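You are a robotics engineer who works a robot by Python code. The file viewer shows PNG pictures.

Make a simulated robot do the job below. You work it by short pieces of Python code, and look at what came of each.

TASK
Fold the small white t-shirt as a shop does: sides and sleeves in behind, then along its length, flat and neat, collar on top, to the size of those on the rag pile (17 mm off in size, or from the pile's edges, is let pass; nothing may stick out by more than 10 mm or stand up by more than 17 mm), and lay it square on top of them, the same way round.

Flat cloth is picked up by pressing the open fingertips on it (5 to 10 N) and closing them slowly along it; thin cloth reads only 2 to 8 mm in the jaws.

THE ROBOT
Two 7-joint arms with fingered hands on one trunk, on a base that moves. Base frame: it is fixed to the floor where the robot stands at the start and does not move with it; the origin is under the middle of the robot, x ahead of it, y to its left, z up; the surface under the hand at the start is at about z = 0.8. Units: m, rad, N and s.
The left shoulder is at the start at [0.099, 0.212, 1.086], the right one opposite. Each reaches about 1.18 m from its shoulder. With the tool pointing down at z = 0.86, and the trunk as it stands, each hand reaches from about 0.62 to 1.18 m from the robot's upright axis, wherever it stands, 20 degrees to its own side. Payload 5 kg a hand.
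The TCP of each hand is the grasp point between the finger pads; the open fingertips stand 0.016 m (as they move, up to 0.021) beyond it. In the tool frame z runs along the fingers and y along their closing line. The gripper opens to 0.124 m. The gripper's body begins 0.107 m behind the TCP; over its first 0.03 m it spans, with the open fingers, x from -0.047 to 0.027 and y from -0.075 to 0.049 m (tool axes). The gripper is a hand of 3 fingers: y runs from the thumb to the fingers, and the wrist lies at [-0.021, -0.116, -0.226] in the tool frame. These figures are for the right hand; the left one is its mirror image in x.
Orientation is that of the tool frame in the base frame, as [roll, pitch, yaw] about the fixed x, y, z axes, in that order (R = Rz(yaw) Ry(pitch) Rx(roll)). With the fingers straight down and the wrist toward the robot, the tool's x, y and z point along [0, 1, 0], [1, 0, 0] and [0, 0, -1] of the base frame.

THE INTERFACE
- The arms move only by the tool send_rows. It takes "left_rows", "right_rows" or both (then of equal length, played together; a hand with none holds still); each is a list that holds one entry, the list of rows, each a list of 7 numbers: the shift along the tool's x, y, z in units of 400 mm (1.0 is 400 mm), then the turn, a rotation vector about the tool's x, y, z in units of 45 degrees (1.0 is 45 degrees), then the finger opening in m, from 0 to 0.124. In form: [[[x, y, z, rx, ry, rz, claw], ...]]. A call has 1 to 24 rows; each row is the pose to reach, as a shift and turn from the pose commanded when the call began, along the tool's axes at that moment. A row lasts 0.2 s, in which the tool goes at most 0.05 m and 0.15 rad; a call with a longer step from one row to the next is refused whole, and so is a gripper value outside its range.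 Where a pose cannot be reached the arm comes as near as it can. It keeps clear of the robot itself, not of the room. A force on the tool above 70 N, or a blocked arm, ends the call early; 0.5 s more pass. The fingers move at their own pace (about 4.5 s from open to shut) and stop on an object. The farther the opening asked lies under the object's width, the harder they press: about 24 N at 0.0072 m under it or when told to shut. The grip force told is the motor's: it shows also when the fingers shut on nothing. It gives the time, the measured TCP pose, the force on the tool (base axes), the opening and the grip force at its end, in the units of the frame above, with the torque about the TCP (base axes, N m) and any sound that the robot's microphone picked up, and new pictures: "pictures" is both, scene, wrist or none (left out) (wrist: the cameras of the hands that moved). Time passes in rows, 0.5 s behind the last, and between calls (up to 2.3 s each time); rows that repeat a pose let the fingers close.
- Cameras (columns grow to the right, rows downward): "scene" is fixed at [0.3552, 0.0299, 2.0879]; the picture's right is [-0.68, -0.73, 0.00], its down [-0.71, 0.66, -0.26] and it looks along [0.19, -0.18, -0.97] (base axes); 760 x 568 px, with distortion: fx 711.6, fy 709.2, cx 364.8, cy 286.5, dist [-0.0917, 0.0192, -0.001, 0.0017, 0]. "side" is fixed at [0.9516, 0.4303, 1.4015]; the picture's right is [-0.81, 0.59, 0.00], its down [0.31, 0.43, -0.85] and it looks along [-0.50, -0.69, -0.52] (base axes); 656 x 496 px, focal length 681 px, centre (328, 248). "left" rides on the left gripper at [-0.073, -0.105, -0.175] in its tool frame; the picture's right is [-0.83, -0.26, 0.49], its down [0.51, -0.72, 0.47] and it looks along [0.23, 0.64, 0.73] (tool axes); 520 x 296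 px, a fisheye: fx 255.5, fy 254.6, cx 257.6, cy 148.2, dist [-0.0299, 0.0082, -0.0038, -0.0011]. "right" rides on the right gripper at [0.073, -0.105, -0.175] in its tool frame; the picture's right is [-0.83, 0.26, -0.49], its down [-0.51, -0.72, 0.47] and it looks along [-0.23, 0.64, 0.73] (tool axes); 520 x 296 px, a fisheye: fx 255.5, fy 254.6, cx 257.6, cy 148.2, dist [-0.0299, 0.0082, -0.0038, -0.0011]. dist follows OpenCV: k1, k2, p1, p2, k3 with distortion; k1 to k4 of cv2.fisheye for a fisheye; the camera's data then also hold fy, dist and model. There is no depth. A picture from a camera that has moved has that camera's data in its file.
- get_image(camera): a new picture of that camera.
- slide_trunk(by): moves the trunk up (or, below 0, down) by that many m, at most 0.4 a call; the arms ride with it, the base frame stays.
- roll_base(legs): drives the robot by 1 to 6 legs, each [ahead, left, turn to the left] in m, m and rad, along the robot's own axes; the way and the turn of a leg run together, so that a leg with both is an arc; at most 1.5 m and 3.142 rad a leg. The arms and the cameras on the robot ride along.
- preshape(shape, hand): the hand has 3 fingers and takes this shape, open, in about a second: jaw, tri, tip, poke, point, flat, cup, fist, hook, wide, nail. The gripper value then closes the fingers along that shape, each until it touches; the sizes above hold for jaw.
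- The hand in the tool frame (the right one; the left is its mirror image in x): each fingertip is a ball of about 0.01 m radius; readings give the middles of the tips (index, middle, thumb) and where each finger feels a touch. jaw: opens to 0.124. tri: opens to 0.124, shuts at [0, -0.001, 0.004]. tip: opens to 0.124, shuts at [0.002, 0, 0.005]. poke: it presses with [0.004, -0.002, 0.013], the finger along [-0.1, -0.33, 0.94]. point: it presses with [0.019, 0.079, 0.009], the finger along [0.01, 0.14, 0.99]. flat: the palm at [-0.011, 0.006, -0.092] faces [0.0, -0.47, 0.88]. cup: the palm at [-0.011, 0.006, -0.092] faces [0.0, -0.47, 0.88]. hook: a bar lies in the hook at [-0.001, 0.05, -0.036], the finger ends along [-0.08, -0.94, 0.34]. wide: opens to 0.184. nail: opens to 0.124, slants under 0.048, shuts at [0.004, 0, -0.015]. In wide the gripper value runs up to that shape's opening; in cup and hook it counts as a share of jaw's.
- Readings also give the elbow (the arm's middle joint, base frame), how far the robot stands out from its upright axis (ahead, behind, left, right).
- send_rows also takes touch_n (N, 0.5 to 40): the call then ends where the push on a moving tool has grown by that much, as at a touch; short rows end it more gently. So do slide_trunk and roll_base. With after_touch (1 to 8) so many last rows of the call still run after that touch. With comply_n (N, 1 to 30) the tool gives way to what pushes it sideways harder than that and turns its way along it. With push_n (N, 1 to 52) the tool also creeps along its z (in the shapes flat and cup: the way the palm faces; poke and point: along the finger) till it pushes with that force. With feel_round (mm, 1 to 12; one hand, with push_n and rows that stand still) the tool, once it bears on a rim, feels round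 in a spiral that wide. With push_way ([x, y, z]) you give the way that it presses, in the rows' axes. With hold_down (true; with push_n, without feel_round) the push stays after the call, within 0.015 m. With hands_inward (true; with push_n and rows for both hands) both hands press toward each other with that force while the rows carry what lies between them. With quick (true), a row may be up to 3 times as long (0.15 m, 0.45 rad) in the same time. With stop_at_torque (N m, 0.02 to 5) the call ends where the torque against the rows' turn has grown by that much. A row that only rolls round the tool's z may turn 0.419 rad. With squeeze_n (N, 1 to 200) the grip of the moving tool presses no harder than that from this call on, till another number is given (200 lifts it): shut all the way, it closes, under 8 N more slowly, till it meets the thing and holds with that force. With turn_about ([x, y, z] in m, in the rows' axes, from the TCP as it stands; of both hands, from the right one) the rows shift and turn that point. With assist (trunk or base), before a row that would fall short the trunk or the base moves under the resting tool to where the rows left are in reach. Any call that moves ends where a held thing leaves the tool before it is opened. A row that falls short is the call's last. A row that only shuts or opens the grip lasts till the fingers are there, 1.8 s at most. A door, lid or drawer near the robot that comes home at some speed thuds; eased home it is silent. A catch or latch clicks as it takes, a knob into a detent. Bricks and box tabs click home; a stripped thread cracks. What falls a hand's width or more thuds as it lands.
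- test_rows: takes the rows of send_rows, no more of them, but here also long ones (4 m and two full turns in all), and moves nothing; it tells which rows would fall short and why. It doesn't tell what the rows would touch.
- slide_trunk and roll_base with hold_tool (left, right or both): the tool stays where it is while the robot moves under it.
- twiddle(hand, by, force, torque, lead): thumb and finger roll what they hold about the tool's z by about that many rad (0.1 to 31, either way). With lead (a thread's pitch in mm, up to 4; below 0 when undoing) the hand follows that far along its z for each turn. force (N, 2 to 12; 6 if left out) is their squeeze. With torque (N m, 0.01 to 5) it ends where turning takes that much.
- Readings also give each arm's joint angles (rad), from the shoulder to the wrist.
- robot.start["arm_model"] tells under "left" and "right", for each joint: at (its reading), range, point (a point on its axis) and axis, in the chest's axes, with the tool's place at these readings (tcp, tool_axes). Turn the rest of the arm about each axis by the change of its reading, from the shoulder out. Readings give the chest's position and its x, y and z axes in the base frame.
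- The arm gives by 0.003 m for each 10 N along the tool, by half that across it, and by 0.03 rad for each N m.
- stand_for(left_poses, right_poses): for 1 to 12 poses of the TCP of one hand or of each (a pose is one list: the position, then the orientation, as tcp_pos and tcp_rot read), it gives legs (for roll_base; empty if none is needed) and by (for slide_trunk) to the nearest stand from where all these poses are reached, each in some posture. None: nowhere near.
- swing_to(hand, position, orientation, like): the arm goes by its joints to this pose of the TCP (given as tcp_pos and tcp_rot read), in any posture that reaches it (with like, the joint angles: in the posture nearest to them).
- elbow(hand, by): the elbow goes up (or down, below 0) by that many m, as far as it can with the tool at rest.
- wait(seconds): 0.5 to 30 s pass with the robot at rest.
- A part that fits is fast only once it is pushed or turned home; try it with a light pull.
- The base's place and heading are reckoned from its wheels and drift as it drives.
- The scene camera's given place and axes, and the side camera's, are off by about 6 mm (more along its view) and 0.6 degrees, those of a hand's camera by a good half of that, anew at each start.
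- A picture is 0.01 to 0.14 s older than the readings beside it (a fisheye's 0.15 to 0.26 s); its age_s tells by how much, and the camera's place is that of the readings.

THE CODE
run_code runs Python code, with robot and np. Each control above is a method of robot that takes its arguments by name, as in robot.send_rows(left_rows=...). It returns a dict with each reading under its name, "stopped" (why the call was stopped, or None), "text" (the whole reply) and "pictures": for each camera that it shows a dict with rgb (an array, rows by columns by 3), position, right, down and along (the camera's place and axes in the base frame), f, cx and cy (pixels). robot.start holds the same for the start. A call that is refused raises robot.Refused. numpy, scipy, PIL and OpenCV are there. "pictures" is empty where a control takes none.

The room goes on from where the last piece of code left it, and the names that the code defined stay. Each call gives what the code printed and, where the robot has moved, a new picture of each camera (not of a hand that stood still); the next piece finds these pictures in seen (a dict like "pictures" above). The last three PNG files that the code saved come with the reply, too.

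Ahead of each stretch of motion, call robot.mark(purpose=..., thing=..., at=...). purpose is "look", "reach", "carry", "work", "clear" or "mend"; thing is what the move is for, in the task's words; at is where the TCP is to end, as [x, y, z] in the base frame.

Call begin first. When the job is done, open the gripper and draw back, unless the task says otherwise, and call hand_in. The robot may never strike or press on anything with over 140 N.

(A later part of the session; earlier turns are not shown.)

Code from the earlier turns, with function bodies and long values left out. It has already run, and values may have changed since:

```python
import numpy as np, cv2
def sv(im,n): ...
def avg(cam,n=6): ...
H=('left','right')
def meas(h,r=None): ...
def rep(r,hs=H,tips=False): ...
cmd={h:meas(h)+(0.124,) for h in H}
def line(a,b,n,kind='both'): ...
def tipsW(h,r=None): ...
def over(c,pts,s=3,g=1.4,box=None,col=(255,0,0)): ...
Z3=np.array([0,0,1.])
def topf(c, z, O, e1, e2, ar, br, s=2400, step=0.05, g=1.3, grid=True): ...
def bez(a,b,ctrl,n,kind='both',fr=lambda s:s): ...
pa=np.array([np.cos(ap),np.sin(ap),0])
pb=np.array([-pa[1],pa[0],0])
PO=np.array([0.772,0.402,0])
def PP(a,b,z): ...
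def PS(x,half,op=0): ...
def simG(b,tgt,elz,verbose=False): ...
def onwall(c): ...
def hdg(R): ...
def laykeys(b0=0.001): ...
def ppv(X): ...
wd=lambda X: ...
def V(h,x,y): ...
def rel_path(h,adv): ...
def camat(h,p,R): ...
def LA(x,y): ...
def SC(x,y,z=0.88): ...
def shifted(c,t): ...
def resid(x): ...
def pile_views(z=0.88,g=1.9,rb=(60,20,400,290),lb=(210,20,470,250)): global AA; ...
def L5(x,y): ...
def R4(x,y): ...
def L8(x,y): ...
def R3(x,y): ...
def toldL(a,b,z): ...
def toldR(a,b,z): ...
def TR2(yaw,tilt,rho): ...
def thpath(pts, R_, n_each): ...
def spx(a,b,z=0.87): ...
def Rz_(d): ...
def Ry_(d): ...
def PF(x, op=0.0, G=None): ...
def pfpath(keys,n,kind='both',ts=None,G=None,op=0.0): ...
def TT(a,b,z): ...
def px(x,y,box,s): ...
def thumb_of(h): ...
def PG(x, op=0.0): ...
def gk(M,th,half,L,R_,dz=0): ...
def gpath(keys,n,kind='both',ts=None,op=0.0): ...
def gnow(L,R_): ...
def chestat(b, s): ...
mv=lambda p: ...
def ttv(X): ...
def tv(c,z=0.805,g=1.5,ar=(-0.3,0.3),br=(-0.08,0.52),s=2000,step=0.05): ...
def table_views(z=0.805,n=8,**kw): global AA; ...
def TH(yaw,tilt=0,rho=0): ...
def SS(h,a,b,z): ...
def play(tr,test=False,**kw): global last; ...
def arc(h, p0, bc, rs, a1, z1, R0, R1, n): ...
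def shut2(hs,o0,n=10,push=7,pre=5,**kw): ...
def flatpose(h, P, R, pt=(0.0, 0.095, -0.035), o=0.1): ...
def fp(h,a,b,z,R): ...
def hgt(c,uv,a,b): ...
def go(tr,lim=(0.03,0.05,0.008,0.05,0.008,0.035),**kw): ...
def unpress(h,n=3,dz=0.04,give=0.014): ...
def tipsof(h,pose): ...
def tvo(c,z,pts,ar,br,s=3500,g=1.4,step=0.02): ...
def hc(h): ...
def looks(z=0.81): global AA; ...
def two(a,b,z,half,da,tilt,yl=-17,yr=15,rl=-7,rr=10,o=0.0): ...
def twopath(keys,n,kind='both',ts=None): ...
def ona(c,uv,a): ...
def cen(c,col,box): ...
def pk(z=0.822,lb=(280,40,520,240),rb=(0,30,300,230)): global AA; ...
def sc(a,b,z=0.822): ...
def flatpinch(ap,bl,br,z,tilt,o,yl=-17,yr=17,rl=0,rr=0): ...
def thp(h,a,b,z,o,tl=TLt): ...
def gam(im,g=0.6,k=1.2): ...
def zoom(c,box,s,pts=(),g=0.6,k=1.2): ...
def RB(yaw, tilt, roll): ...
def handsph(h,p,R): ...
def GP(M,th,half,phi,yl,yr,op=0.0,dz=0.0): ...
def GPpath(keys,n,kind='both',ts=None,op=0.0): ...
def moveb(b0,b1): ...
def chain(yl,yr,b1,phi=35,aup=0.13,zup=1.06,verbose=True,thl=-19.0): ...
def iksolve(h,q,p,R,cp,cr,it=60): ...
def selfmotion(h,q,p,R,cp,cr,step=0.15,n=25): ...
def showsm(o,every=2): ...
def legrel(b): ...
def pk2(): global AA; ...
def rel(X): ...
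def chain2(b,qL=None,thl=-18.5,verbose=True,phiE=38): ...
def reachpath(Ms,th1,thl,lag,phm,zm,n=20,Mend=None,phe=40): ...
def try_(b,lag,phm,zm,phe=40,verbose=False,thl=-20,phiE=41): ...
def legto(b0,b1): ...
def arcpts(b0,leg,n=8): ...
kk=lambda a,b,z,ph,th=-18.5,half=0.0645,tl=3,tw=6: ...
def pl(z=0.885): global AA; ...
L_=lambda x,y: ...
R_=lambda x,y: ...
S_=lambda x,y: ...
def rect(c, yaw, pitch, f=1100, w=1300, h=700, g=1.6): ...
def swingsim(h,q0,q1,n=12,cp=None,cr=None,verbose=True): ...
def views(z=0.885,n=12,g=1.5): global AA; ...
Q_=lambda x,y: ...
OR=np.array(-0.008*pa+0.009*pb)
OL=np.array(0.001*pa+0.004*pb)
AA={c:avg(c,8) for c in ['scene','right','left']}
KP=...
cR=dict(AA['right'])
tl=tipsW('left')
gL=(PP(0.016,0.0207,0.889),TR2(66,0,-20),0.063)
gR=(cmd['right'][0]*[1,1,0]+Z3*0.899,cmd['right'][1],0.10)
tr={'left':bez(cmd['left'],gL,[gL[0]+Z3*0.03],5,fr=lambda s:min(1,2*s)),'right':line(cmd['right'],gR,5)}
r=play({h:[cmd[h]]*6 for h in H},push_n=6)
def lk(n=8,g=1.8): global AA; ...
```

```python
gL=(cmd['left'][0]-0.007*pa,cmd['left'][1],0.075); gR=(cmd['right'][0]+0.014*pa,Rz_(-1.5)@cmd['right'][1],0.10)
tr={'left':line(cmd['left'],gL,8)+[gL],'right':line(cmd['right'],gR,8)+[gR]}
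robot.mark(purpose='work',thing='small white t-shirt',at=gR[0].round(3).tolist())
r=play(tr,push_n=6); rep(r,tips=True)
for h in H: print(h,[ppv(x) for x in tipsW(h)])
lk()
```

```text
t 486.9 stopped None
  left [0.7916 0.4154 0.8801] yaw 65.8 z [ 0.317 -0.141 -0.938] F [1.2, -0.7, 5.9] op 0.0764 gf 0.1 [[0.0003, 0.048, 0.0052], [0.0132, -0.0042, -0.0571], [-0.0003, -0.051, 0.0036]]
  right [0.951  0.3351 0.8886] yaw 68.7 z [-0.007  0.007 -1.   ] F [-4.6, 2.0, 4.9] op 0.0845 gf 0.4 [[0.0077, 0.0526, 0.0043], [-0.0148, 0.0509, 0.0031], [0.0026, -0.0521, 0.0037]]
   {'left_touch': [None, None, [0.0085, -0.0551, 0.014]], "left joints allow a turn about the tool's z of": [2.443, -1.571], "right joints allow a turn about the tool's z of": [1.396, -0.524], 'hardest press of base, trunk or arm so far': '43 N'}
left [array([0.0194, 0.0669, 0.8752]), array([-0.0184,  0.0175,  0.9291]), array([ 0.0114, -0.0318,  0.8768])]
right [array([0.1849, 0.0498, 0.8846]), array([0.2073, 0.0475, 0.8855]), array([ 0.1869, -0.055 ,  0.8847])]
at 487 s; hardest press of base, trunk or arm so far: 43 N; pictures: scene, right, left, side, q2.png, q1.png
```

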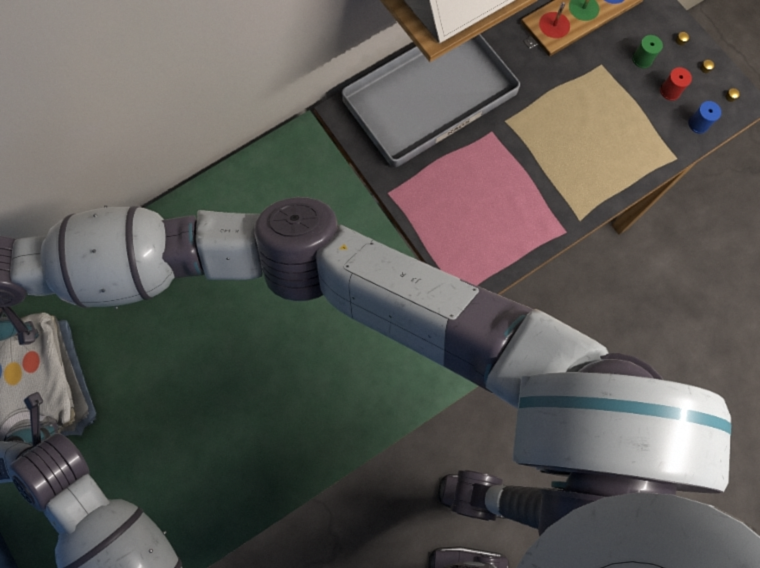

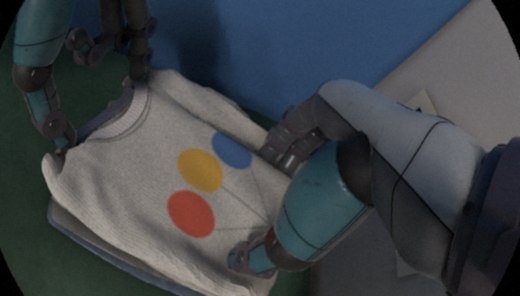

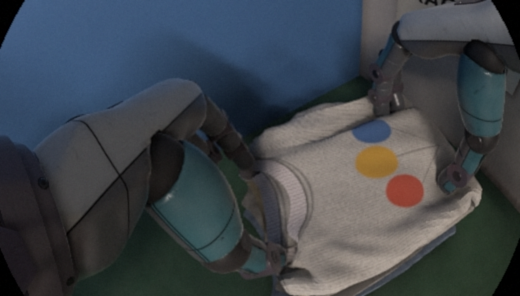

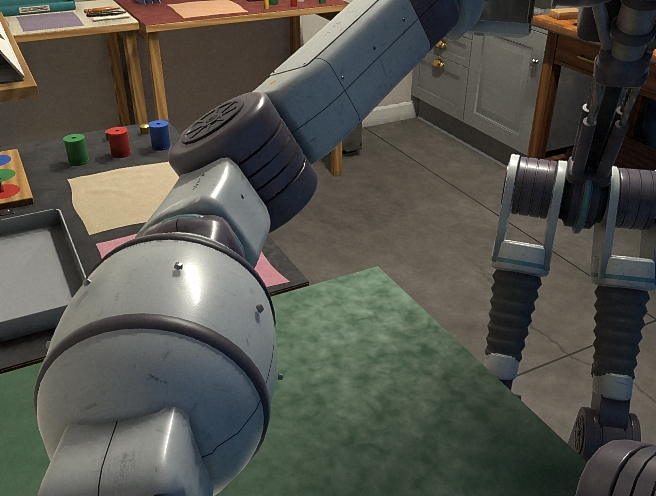

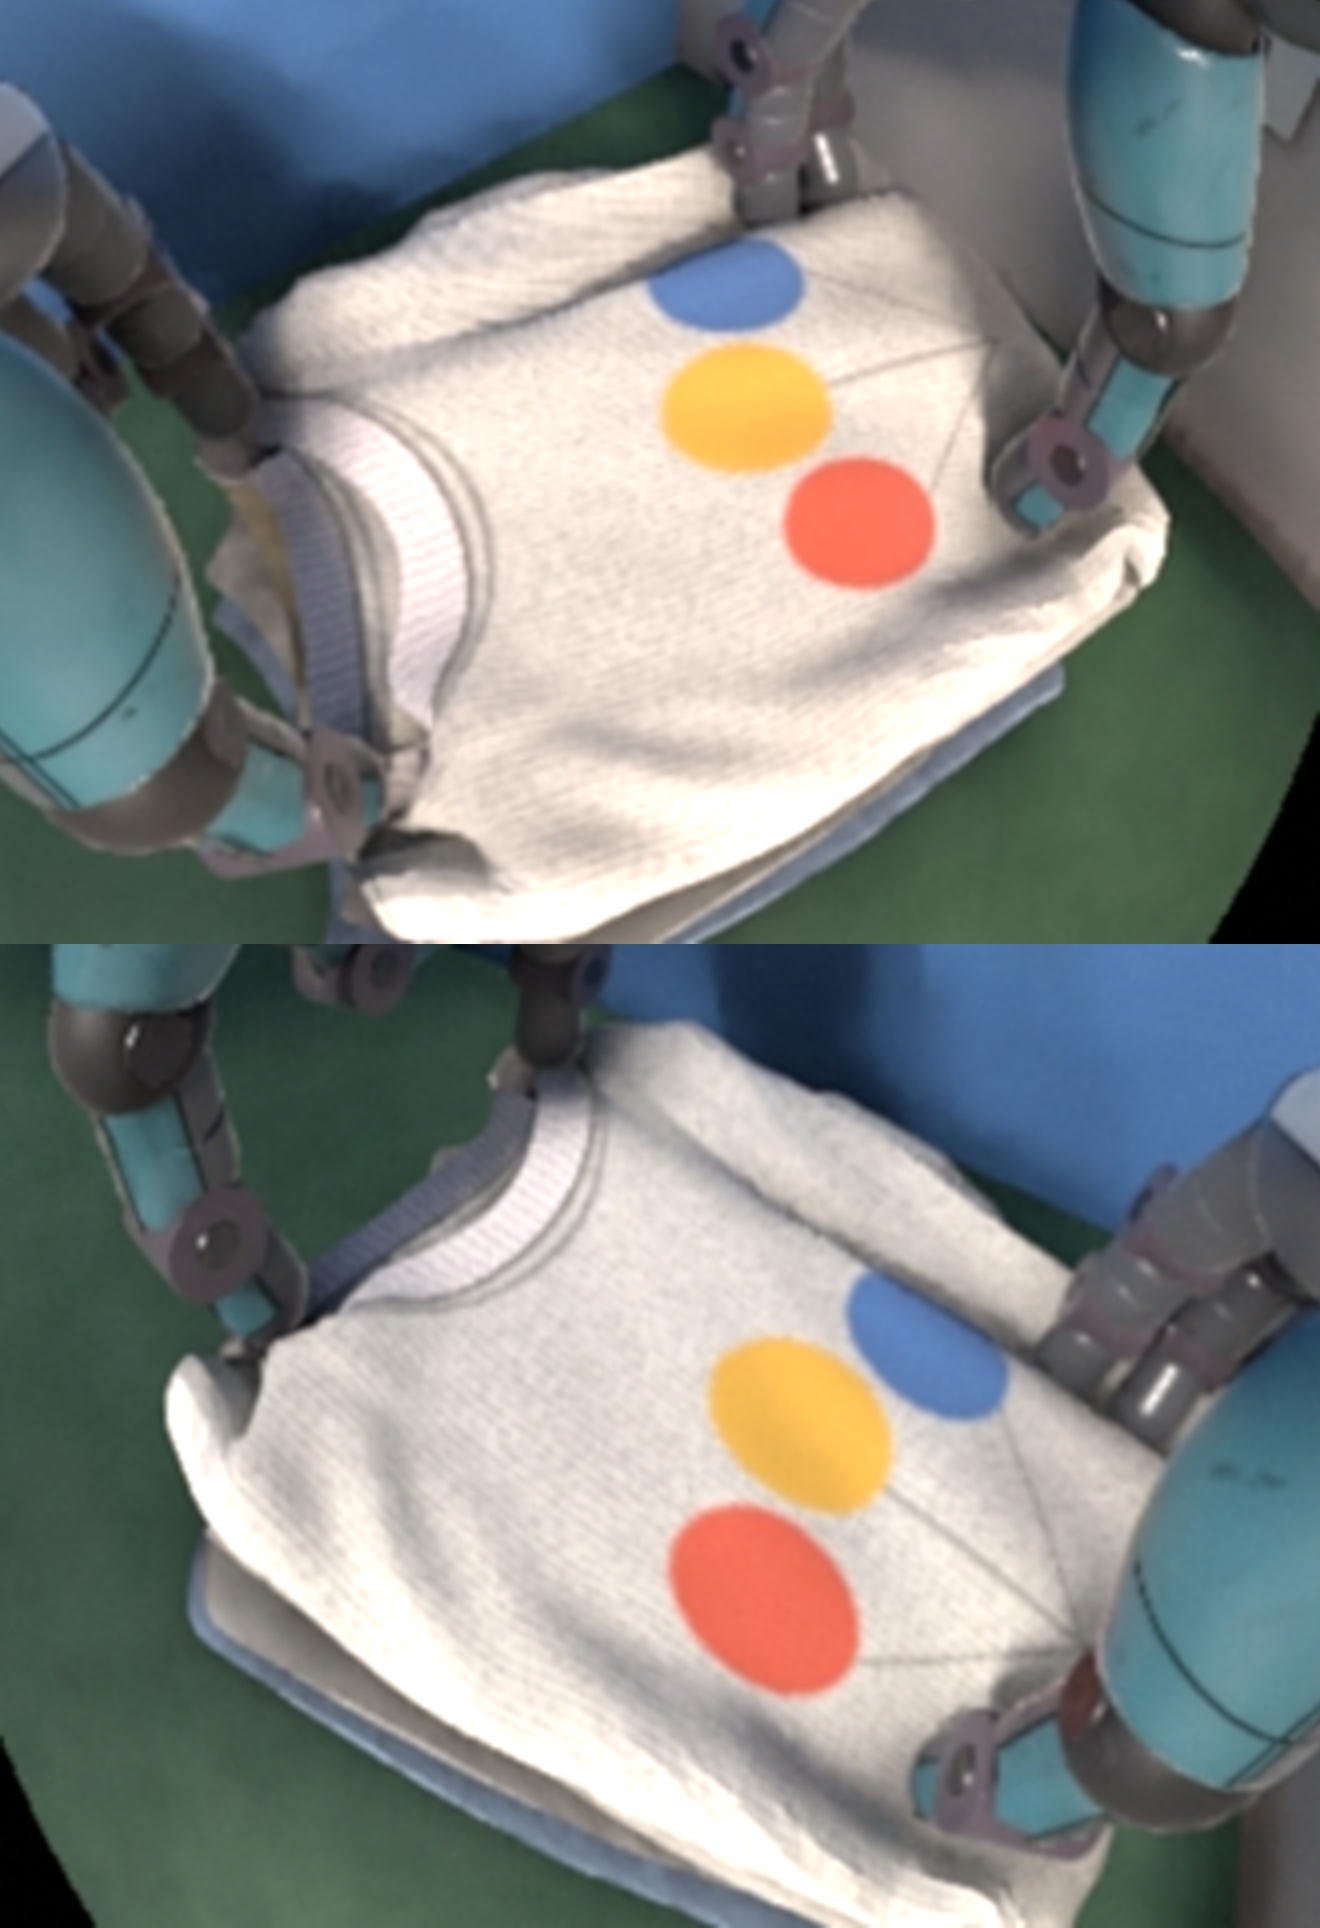

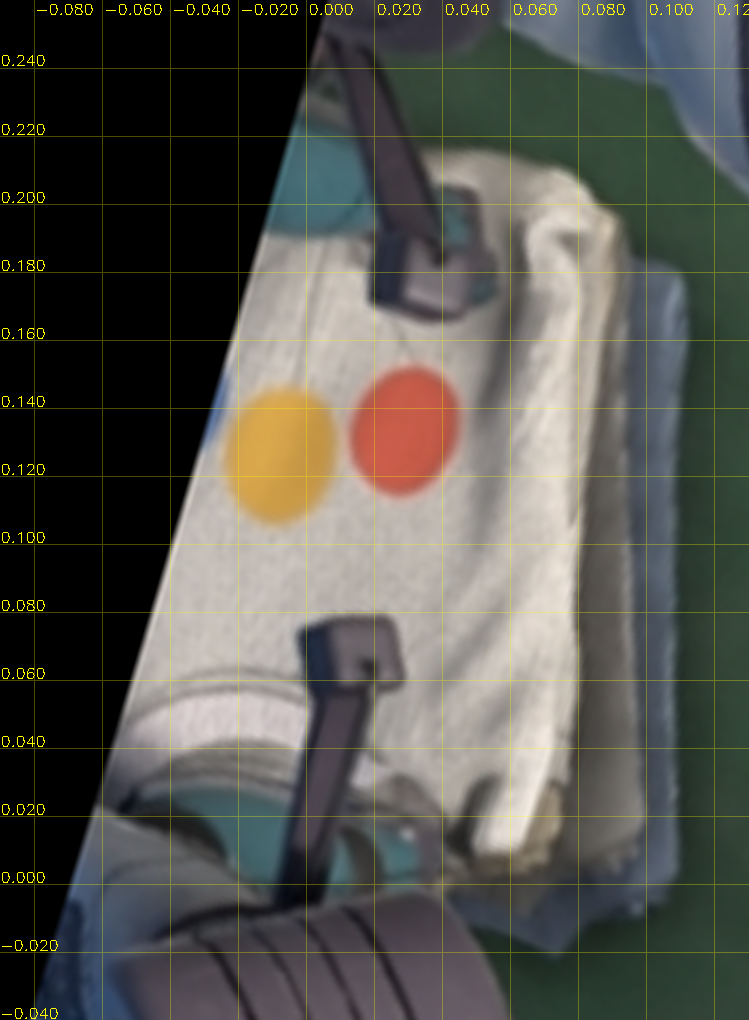

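```python
gL=(cmd['left'][0],cmd['left'][1],0.075); gR=(cmd['right'][0]+0.008*pa+0.001*pb,cmd['right'][1],0.1035)
tr={'left':[gL]*6,'right':[(p,R,0.1035) for p,R,o in line(cmd['right'],gR,6)]}
robot.mark(purpose='work',thing='small white t-shirt',at=gR[0].round(3).tolist())
r=play(tr,push_n=5); rep(r,tips=True)
for h in H: print(h,[ppv(x) for x in tipsW(h)])
lk()
```

```text
t 488.6 stopped None
  left [0.7916 0.4148 0.8791] yaw 65.7 z [ 0.316 -0.143 -0.938] F [2.0, -1.1, 6.0] op 0.0518 gf 0.9 [[-0.001, 0.0327, 0.0035], [0.0129, -0.0036, -0.0613], [-0.0008, -0.0361, 0.0028]]
  right [0.959  0.3335 0.8884] yaw 68.8 z [-0.007  0.007 -1.   ] F [-4.6, 1.7, 5.7] op 0.1029 gf 1.6 [[0.0093, 0.0596, 0.0061], [-0.015, 0.0593, 0.0056], [0.002, -0.0597, 0.0043]]
   {'left_touch': [None, None, [0.0057, -0.0389, 0.0151]], "left joints allow a turn about the tool's z of": [2.443, -1.571], "right joints allow a turn about the tool's z of": [1.396, -0.349], 'hardest press of base, trunk or arm so far': '43 N'}
left [array([0.019 , 0.051 , 0.8762]), array([-0.0194,  0.0178,  0.9321]), array([ 0.0129, -0.0175,  0.8768])]
right [array([0.1914, 0.0581, 0.8826]), array([0.2157, 0.0571, 0.8829]), array([ 0.1955, -0.0614,  0.8839])]
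at 489 s; hardest press of base, trunk or arm so far: 43 N; pictures: scene, right, left, side, q2.png, q1.png
```

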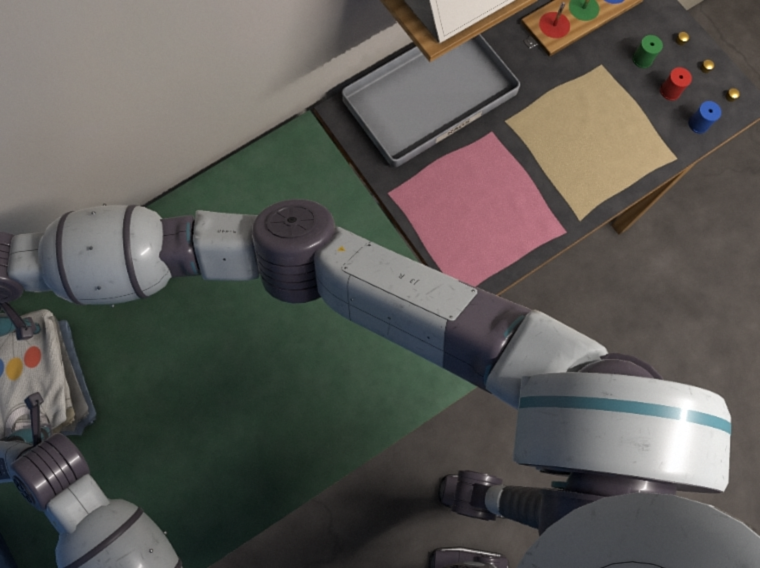

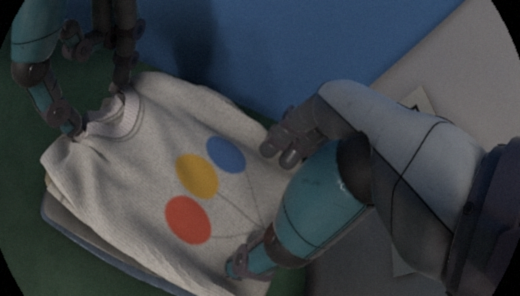

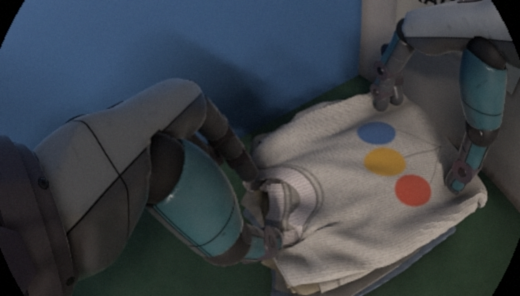

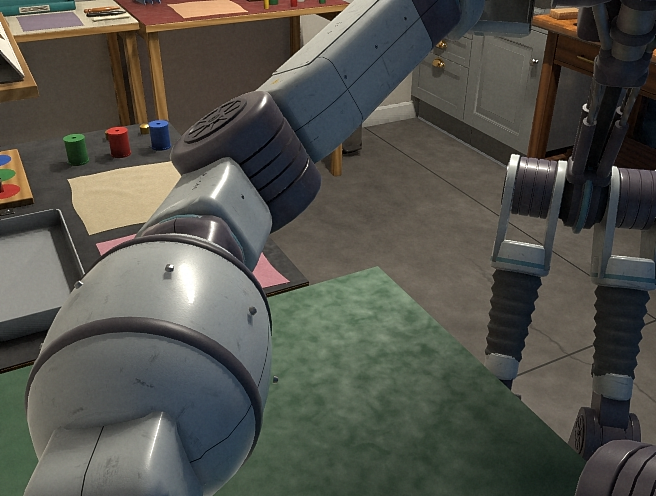

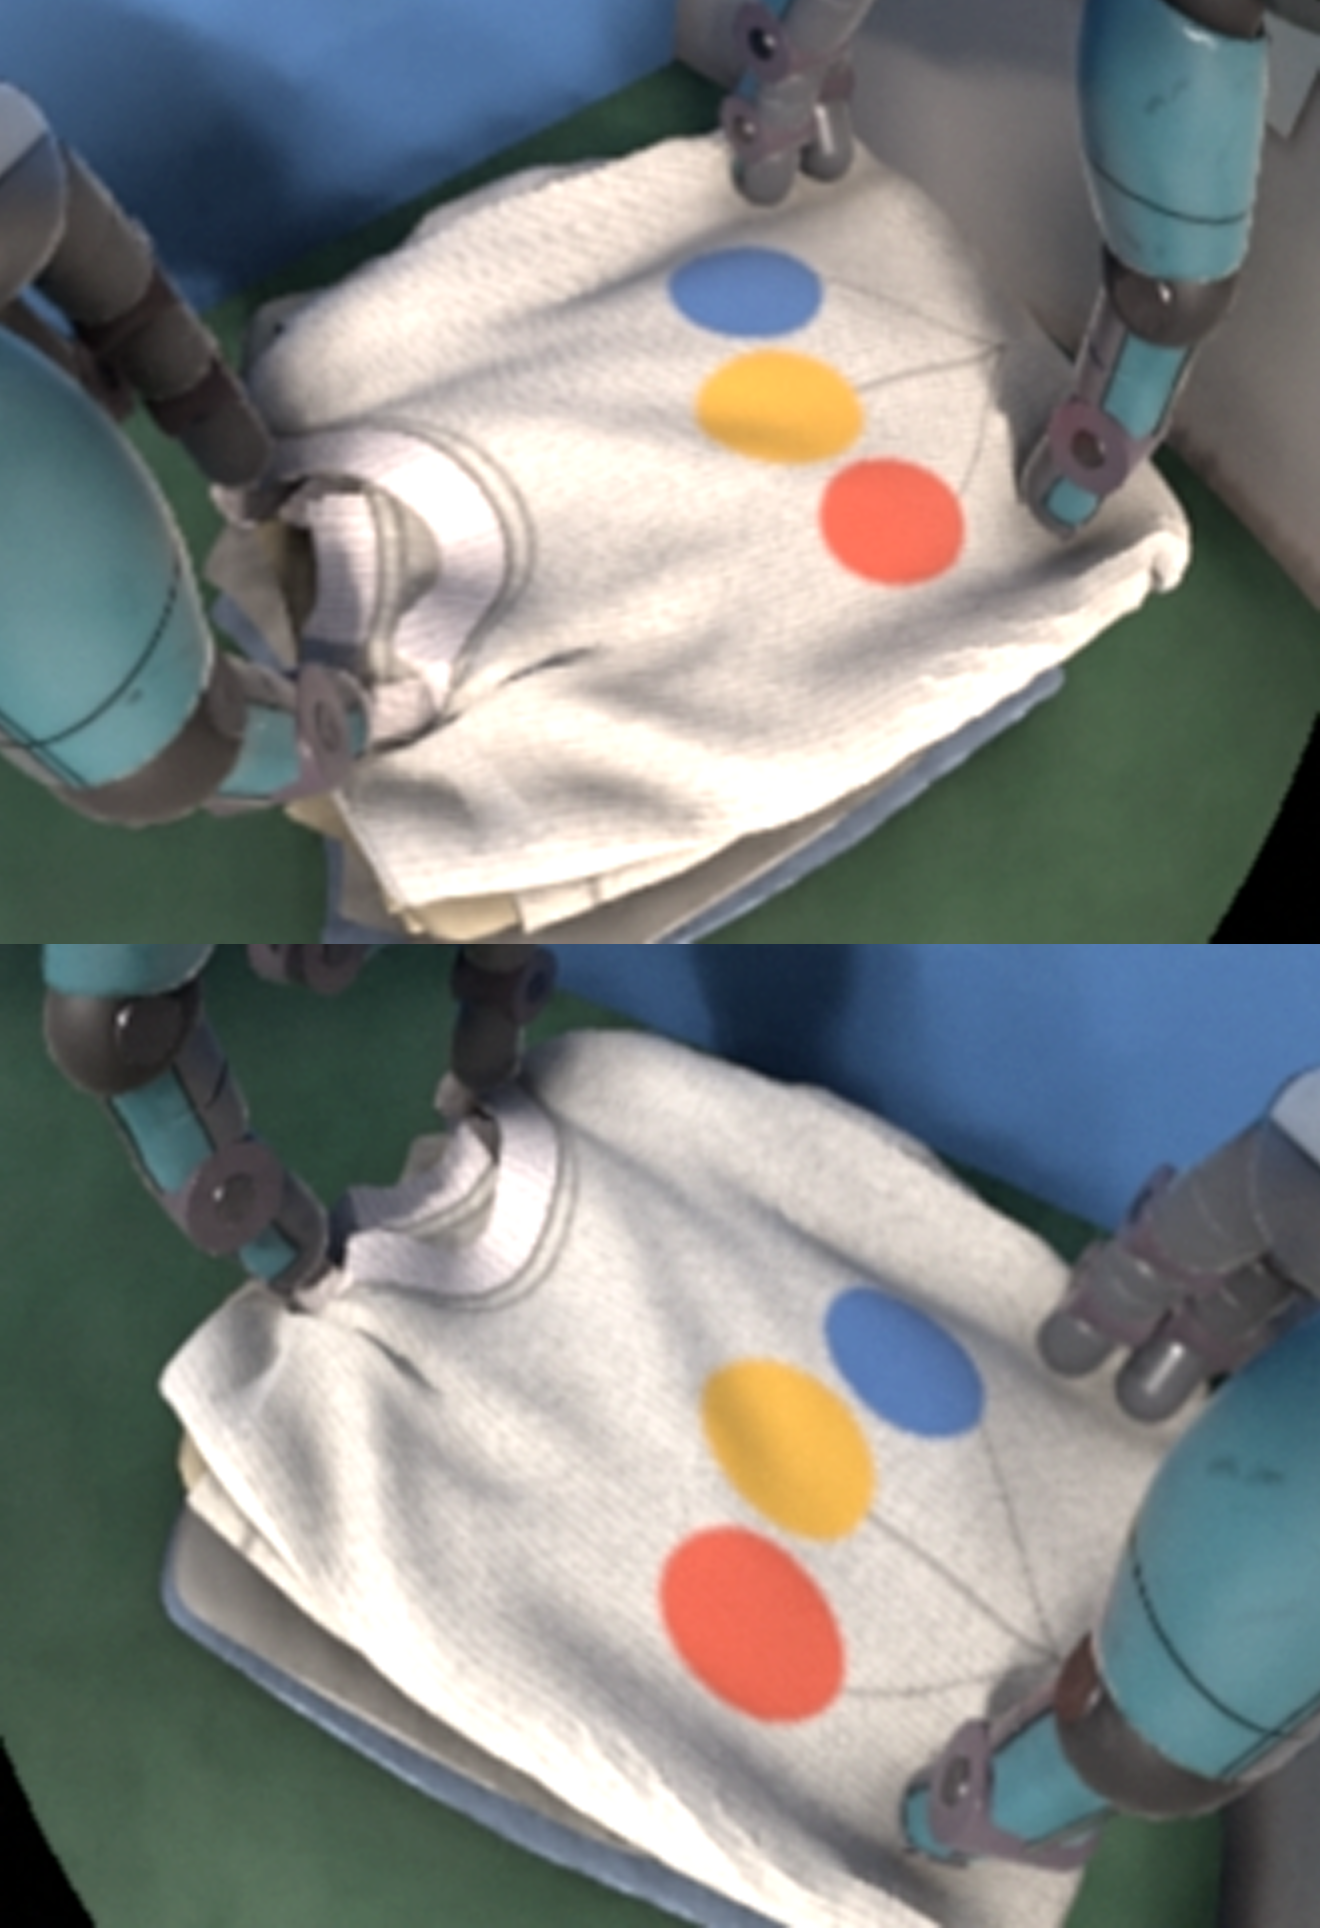

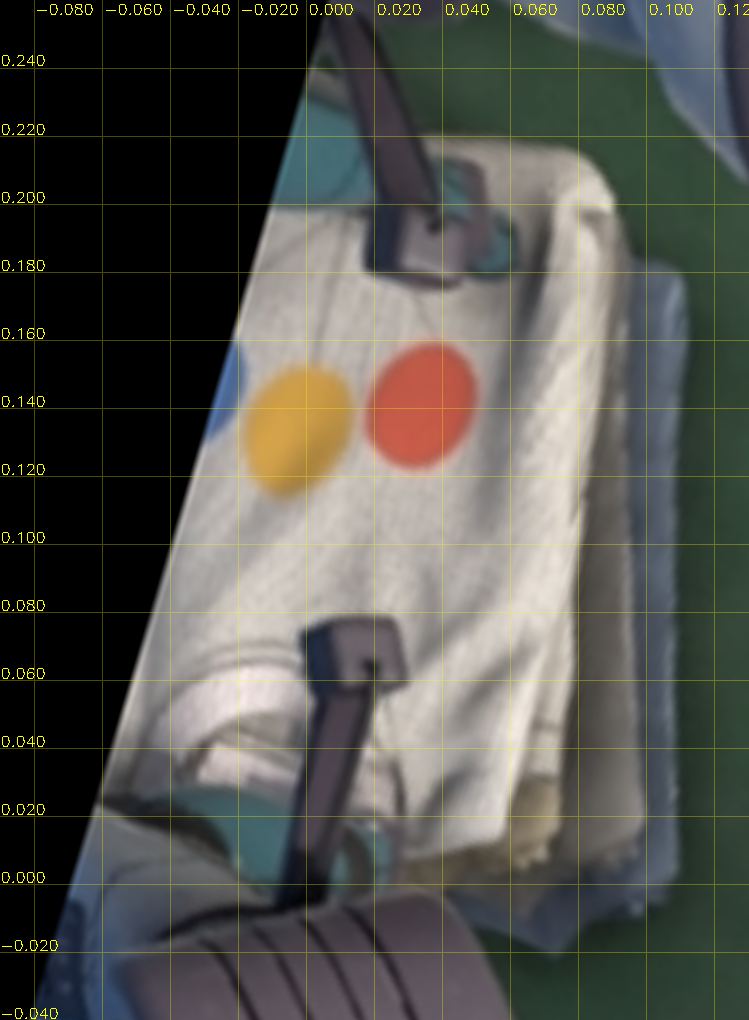

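```python
gR=(cmd['right'][0]+0.002*pa,cmd['right'][1],0.107)
tr={'left':[(cmd['left'][0],cmd['left'][1],0.081)]*7,'right':[(p,R,0.107) for p,R,o in line(cmd['right'],gR,7)]}
robot.mark(purpose='mend',thing='small white t-shirt',at=cmd['left'][0].round(3).tolist())
r=play(tr,push_n=5); rep(r,tips=True)
for h in H: print(h,[ppv(x) for x in tipsW(h)])
lk()
```

```text
t 491.1 stopped None
  left [0.7916 0.4149 0.8792] yaw 65.7 z [ 0.317 -0.141 -0.938] F [1.3, -0.9, 6.0] op 0.0753 gf 0.6 [[0.0004, 0.0469, 0.0049], [0.0134, -0.0041, -0.0595], [-0.0014, -0.0476, 0.0035]]
  right [0.961  0.3329 0.8886] yaw 68.7 z [-0.004  0.008 -1.   ] F [-3.8, 1.3, 4.8] op 0.1088 gf 0.1 [[0.0088, 0.0625, 0.0045], [-0.0162, 0.0637, 0.005], [-0.0003, -0.0649, 0.0035]]
   {'left_touch': [None, None, [0.0063, -0.0518, 0.0148]], "left joints allow a turn about the tool's z of": [2.443, -1.571], "right joints allow a turn about the tool's z of": [1.396, -0.349], 'hardest press of base, trunk or arm so far': '43 N'}
left [array([0.0193, 0.0654, 0.8745]), array([-0.0193,  0.0173,  0.9304]), array([ 0.0128, -0.0289,  0.8763])]
right [array([0.1942, 0.0611, 0.8845]), array([0.2193, 0.0615, 0.8838]), array([ 0.1996, -0.0666,  0.8847])]
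at 491 s; hardest press of base, trunk or arm so far: 43 N; pictures: scene, right, left, side, q2.png, q1.png
```

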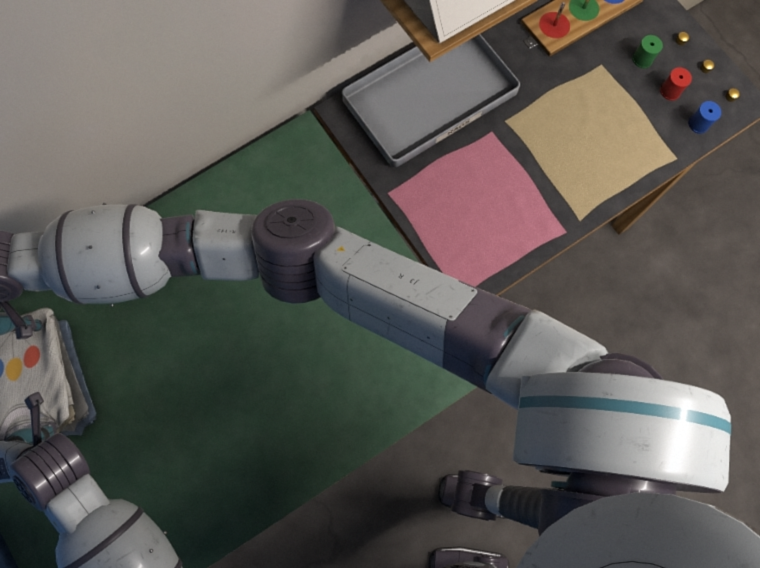

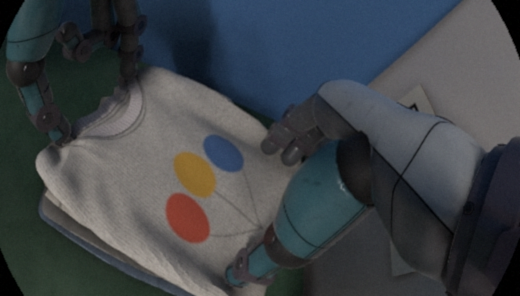

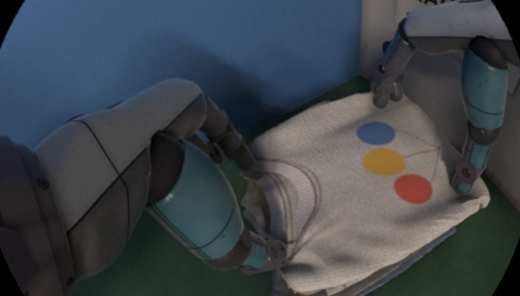

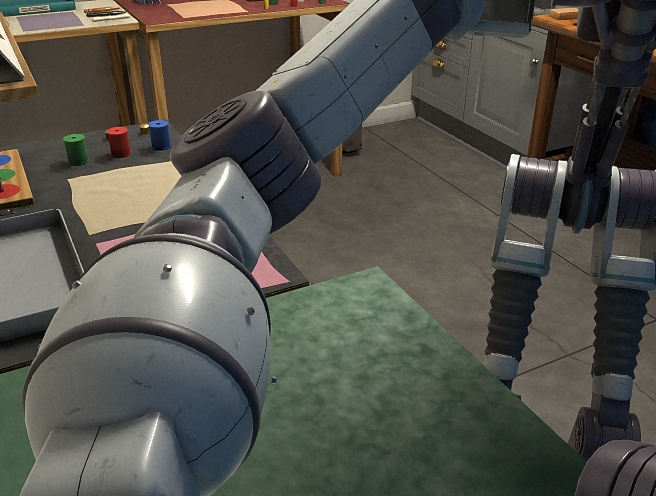

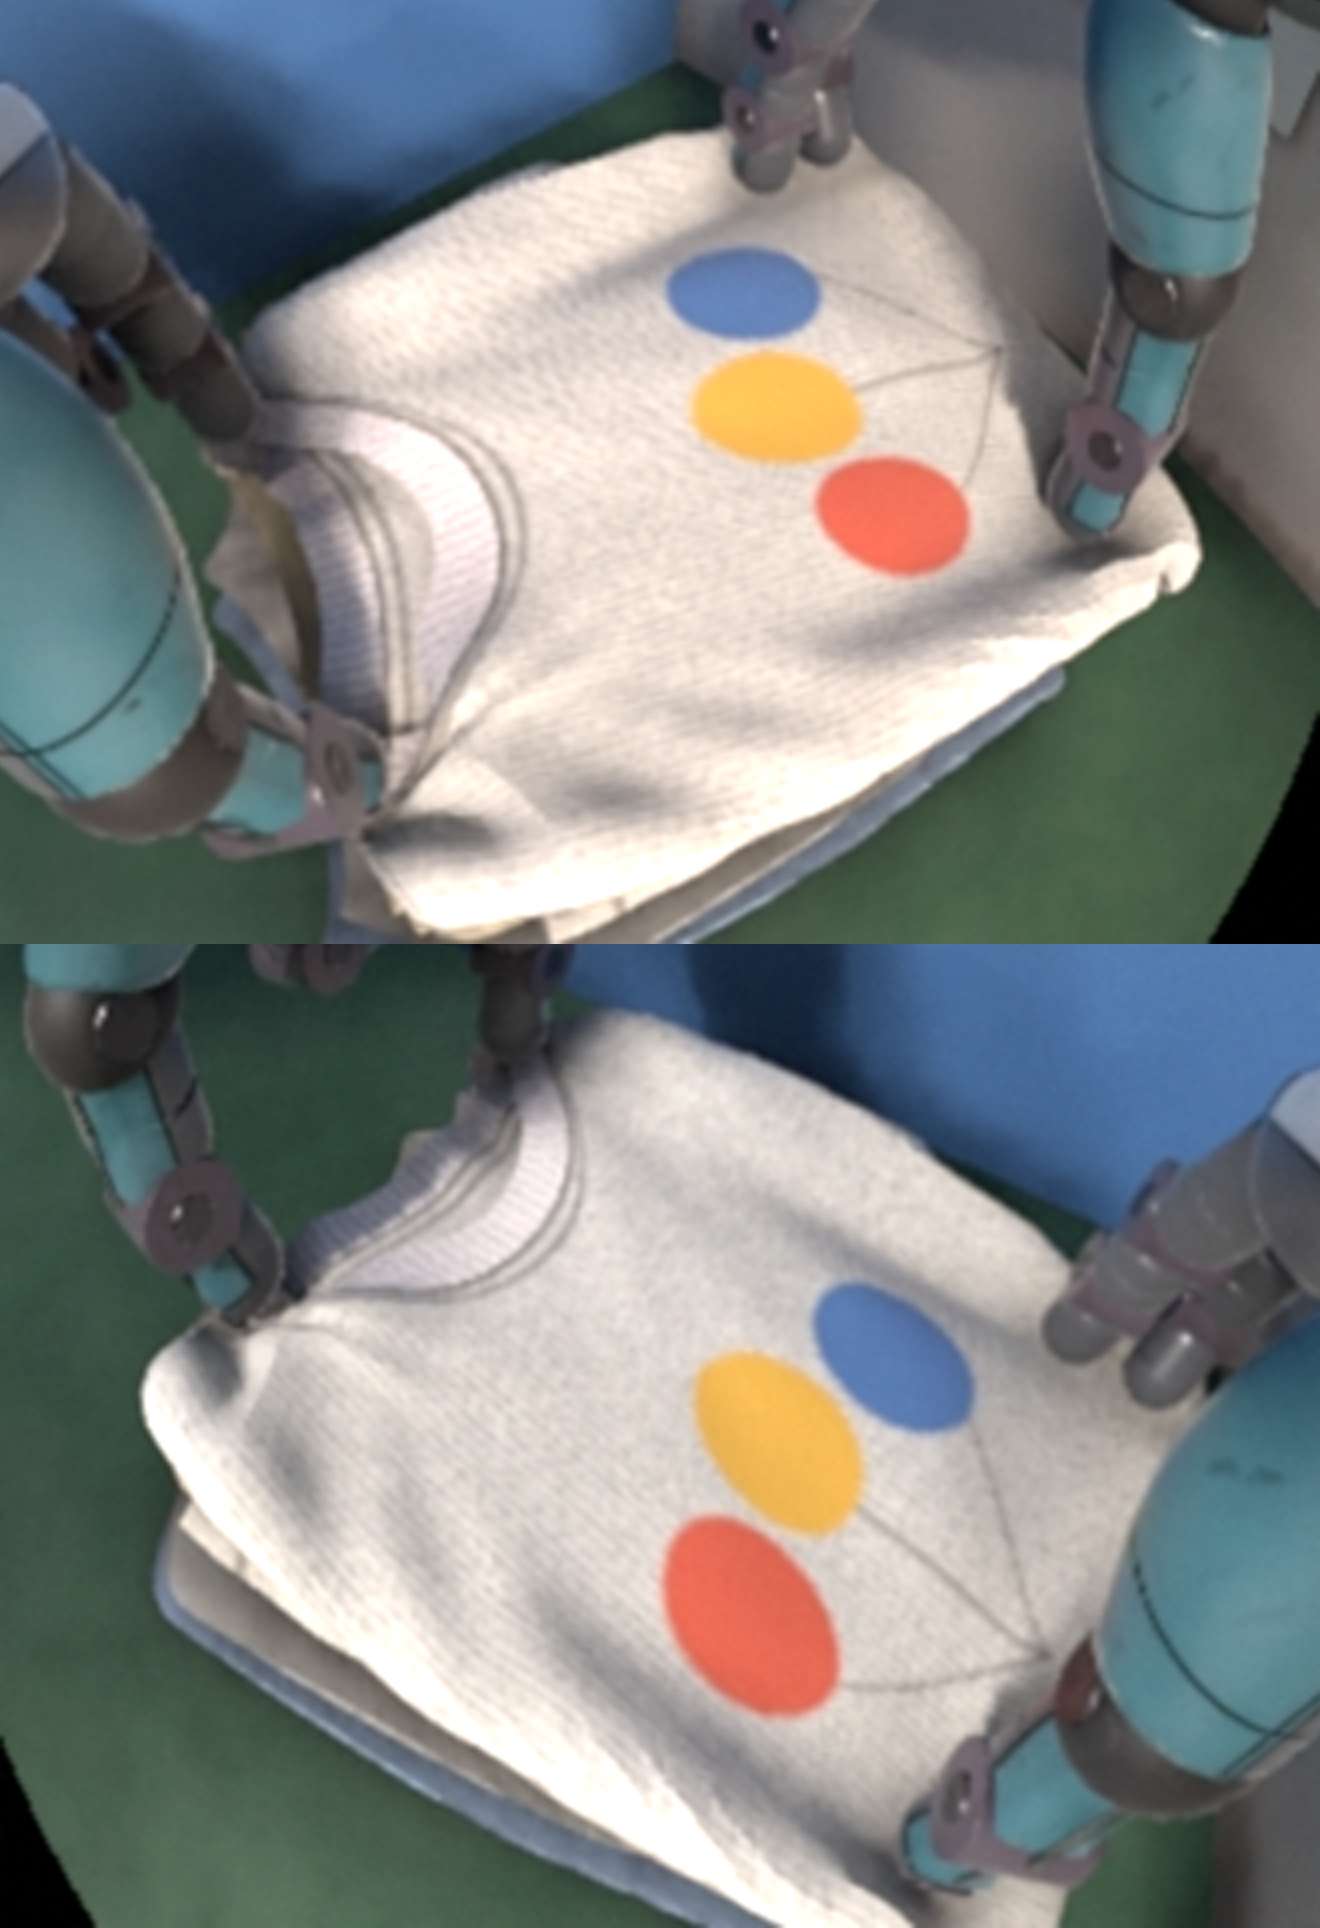

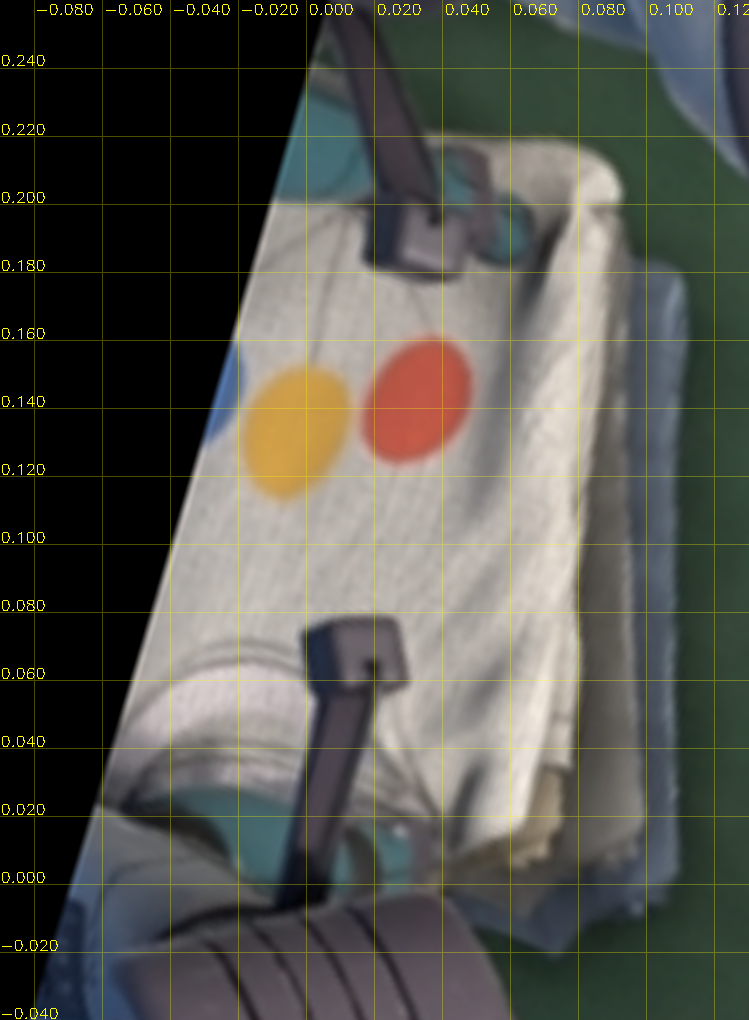

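```python
cmd['left']=(cmd['left'][0]+cmd['left'][1][:,2]*0.003,)+cmd['left'][1:]; cmd['right']=(cmd['right'][0]-Z3*0.002,)+cmd['right'][1:]
dl=[0.008,0.02,0.035,0.05,0.06,0.065]; dr=[0.001,0.006,0.018,0.033,0.046,0.055]
tr={'left':[(cmd['left'][0]+Z3*d,cmd['left'][1],0.081) for d in dl],'right':[(cmd['right'][0]+Z3*d,cmd['right'][1],0.110) for d in dr]}
robot.mark(purpose='clear',thing='small white t-shirt',at=tr['left'][-1][0].round(3).tolist())
r=go(tr); rep(r,tips=True)
for h in H: print((meas(h)[0]-cmd[h][0]).round(4)); cmd[h]=(meas(h)[0],)+cmd[h][1:]
lk(n=12)
cL=dict(AA['left']); cL['position']=cL['position']+OL; cR=dict(AA['right']); cR['position']=cR['position']+OR
sv(np.hstack([topf(c,0.89,PO,-pb,pa,(-0.14,0.13),(-0.04,0.27),s=3000,step=0.02,g=1.7) for c in (cL,cR)]),'q3.png')
```

```text
Lpanel Lwall Ltab Rwall Rtab mutual mgL mgR errL errR
0 [ 0.094  0.297  0.151  0.074  0.182  0.063  0.537  0.795 -0.    -0.   ] [0.23 0.38 1.02] [ 0.66 -0.12  1.15]
t 494.2 stopped None
  left [0.7919 0.4164 0.9398] yaw 65.8 z [ 0.314 -0.14  -0.939] F [0.7, -0.4, -1.8] op 0.0818 gf 0.0 [[-0.0009, 0.0488, 0.005], [0.0128, -0.0044, -0.0566], [0.0002, -0.0514, 0.0044]]
  right [0.9637 0.3316 0.9395] yaw 68.7 z [-0.006  0.004 -1.   ] F [-0.5, -0.1, -0.1] op 0.1088 gf 0.0 [[0.0089, 0.0638, 0.0047], [-0.0162, 0.0637, 0.005], [0.0003, -0.0661, 0.0027]]
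   {"left joints allow a turn about the tool's z of": [2.618, -1.571], "right joints allow a turn about the tool's z of": [1.396, -0.524], 'hardest press of base, trunk or arm so far': '43 N'}
[-0.0006  0.0019 -0.0016]
[ 0.0027 -0.0013 -0.0021]
at 494 s; hardest press of base, trunk or arm so far: 43 N; pictures: scene, right, left, side, q2.png, q1.png, q3.png
```

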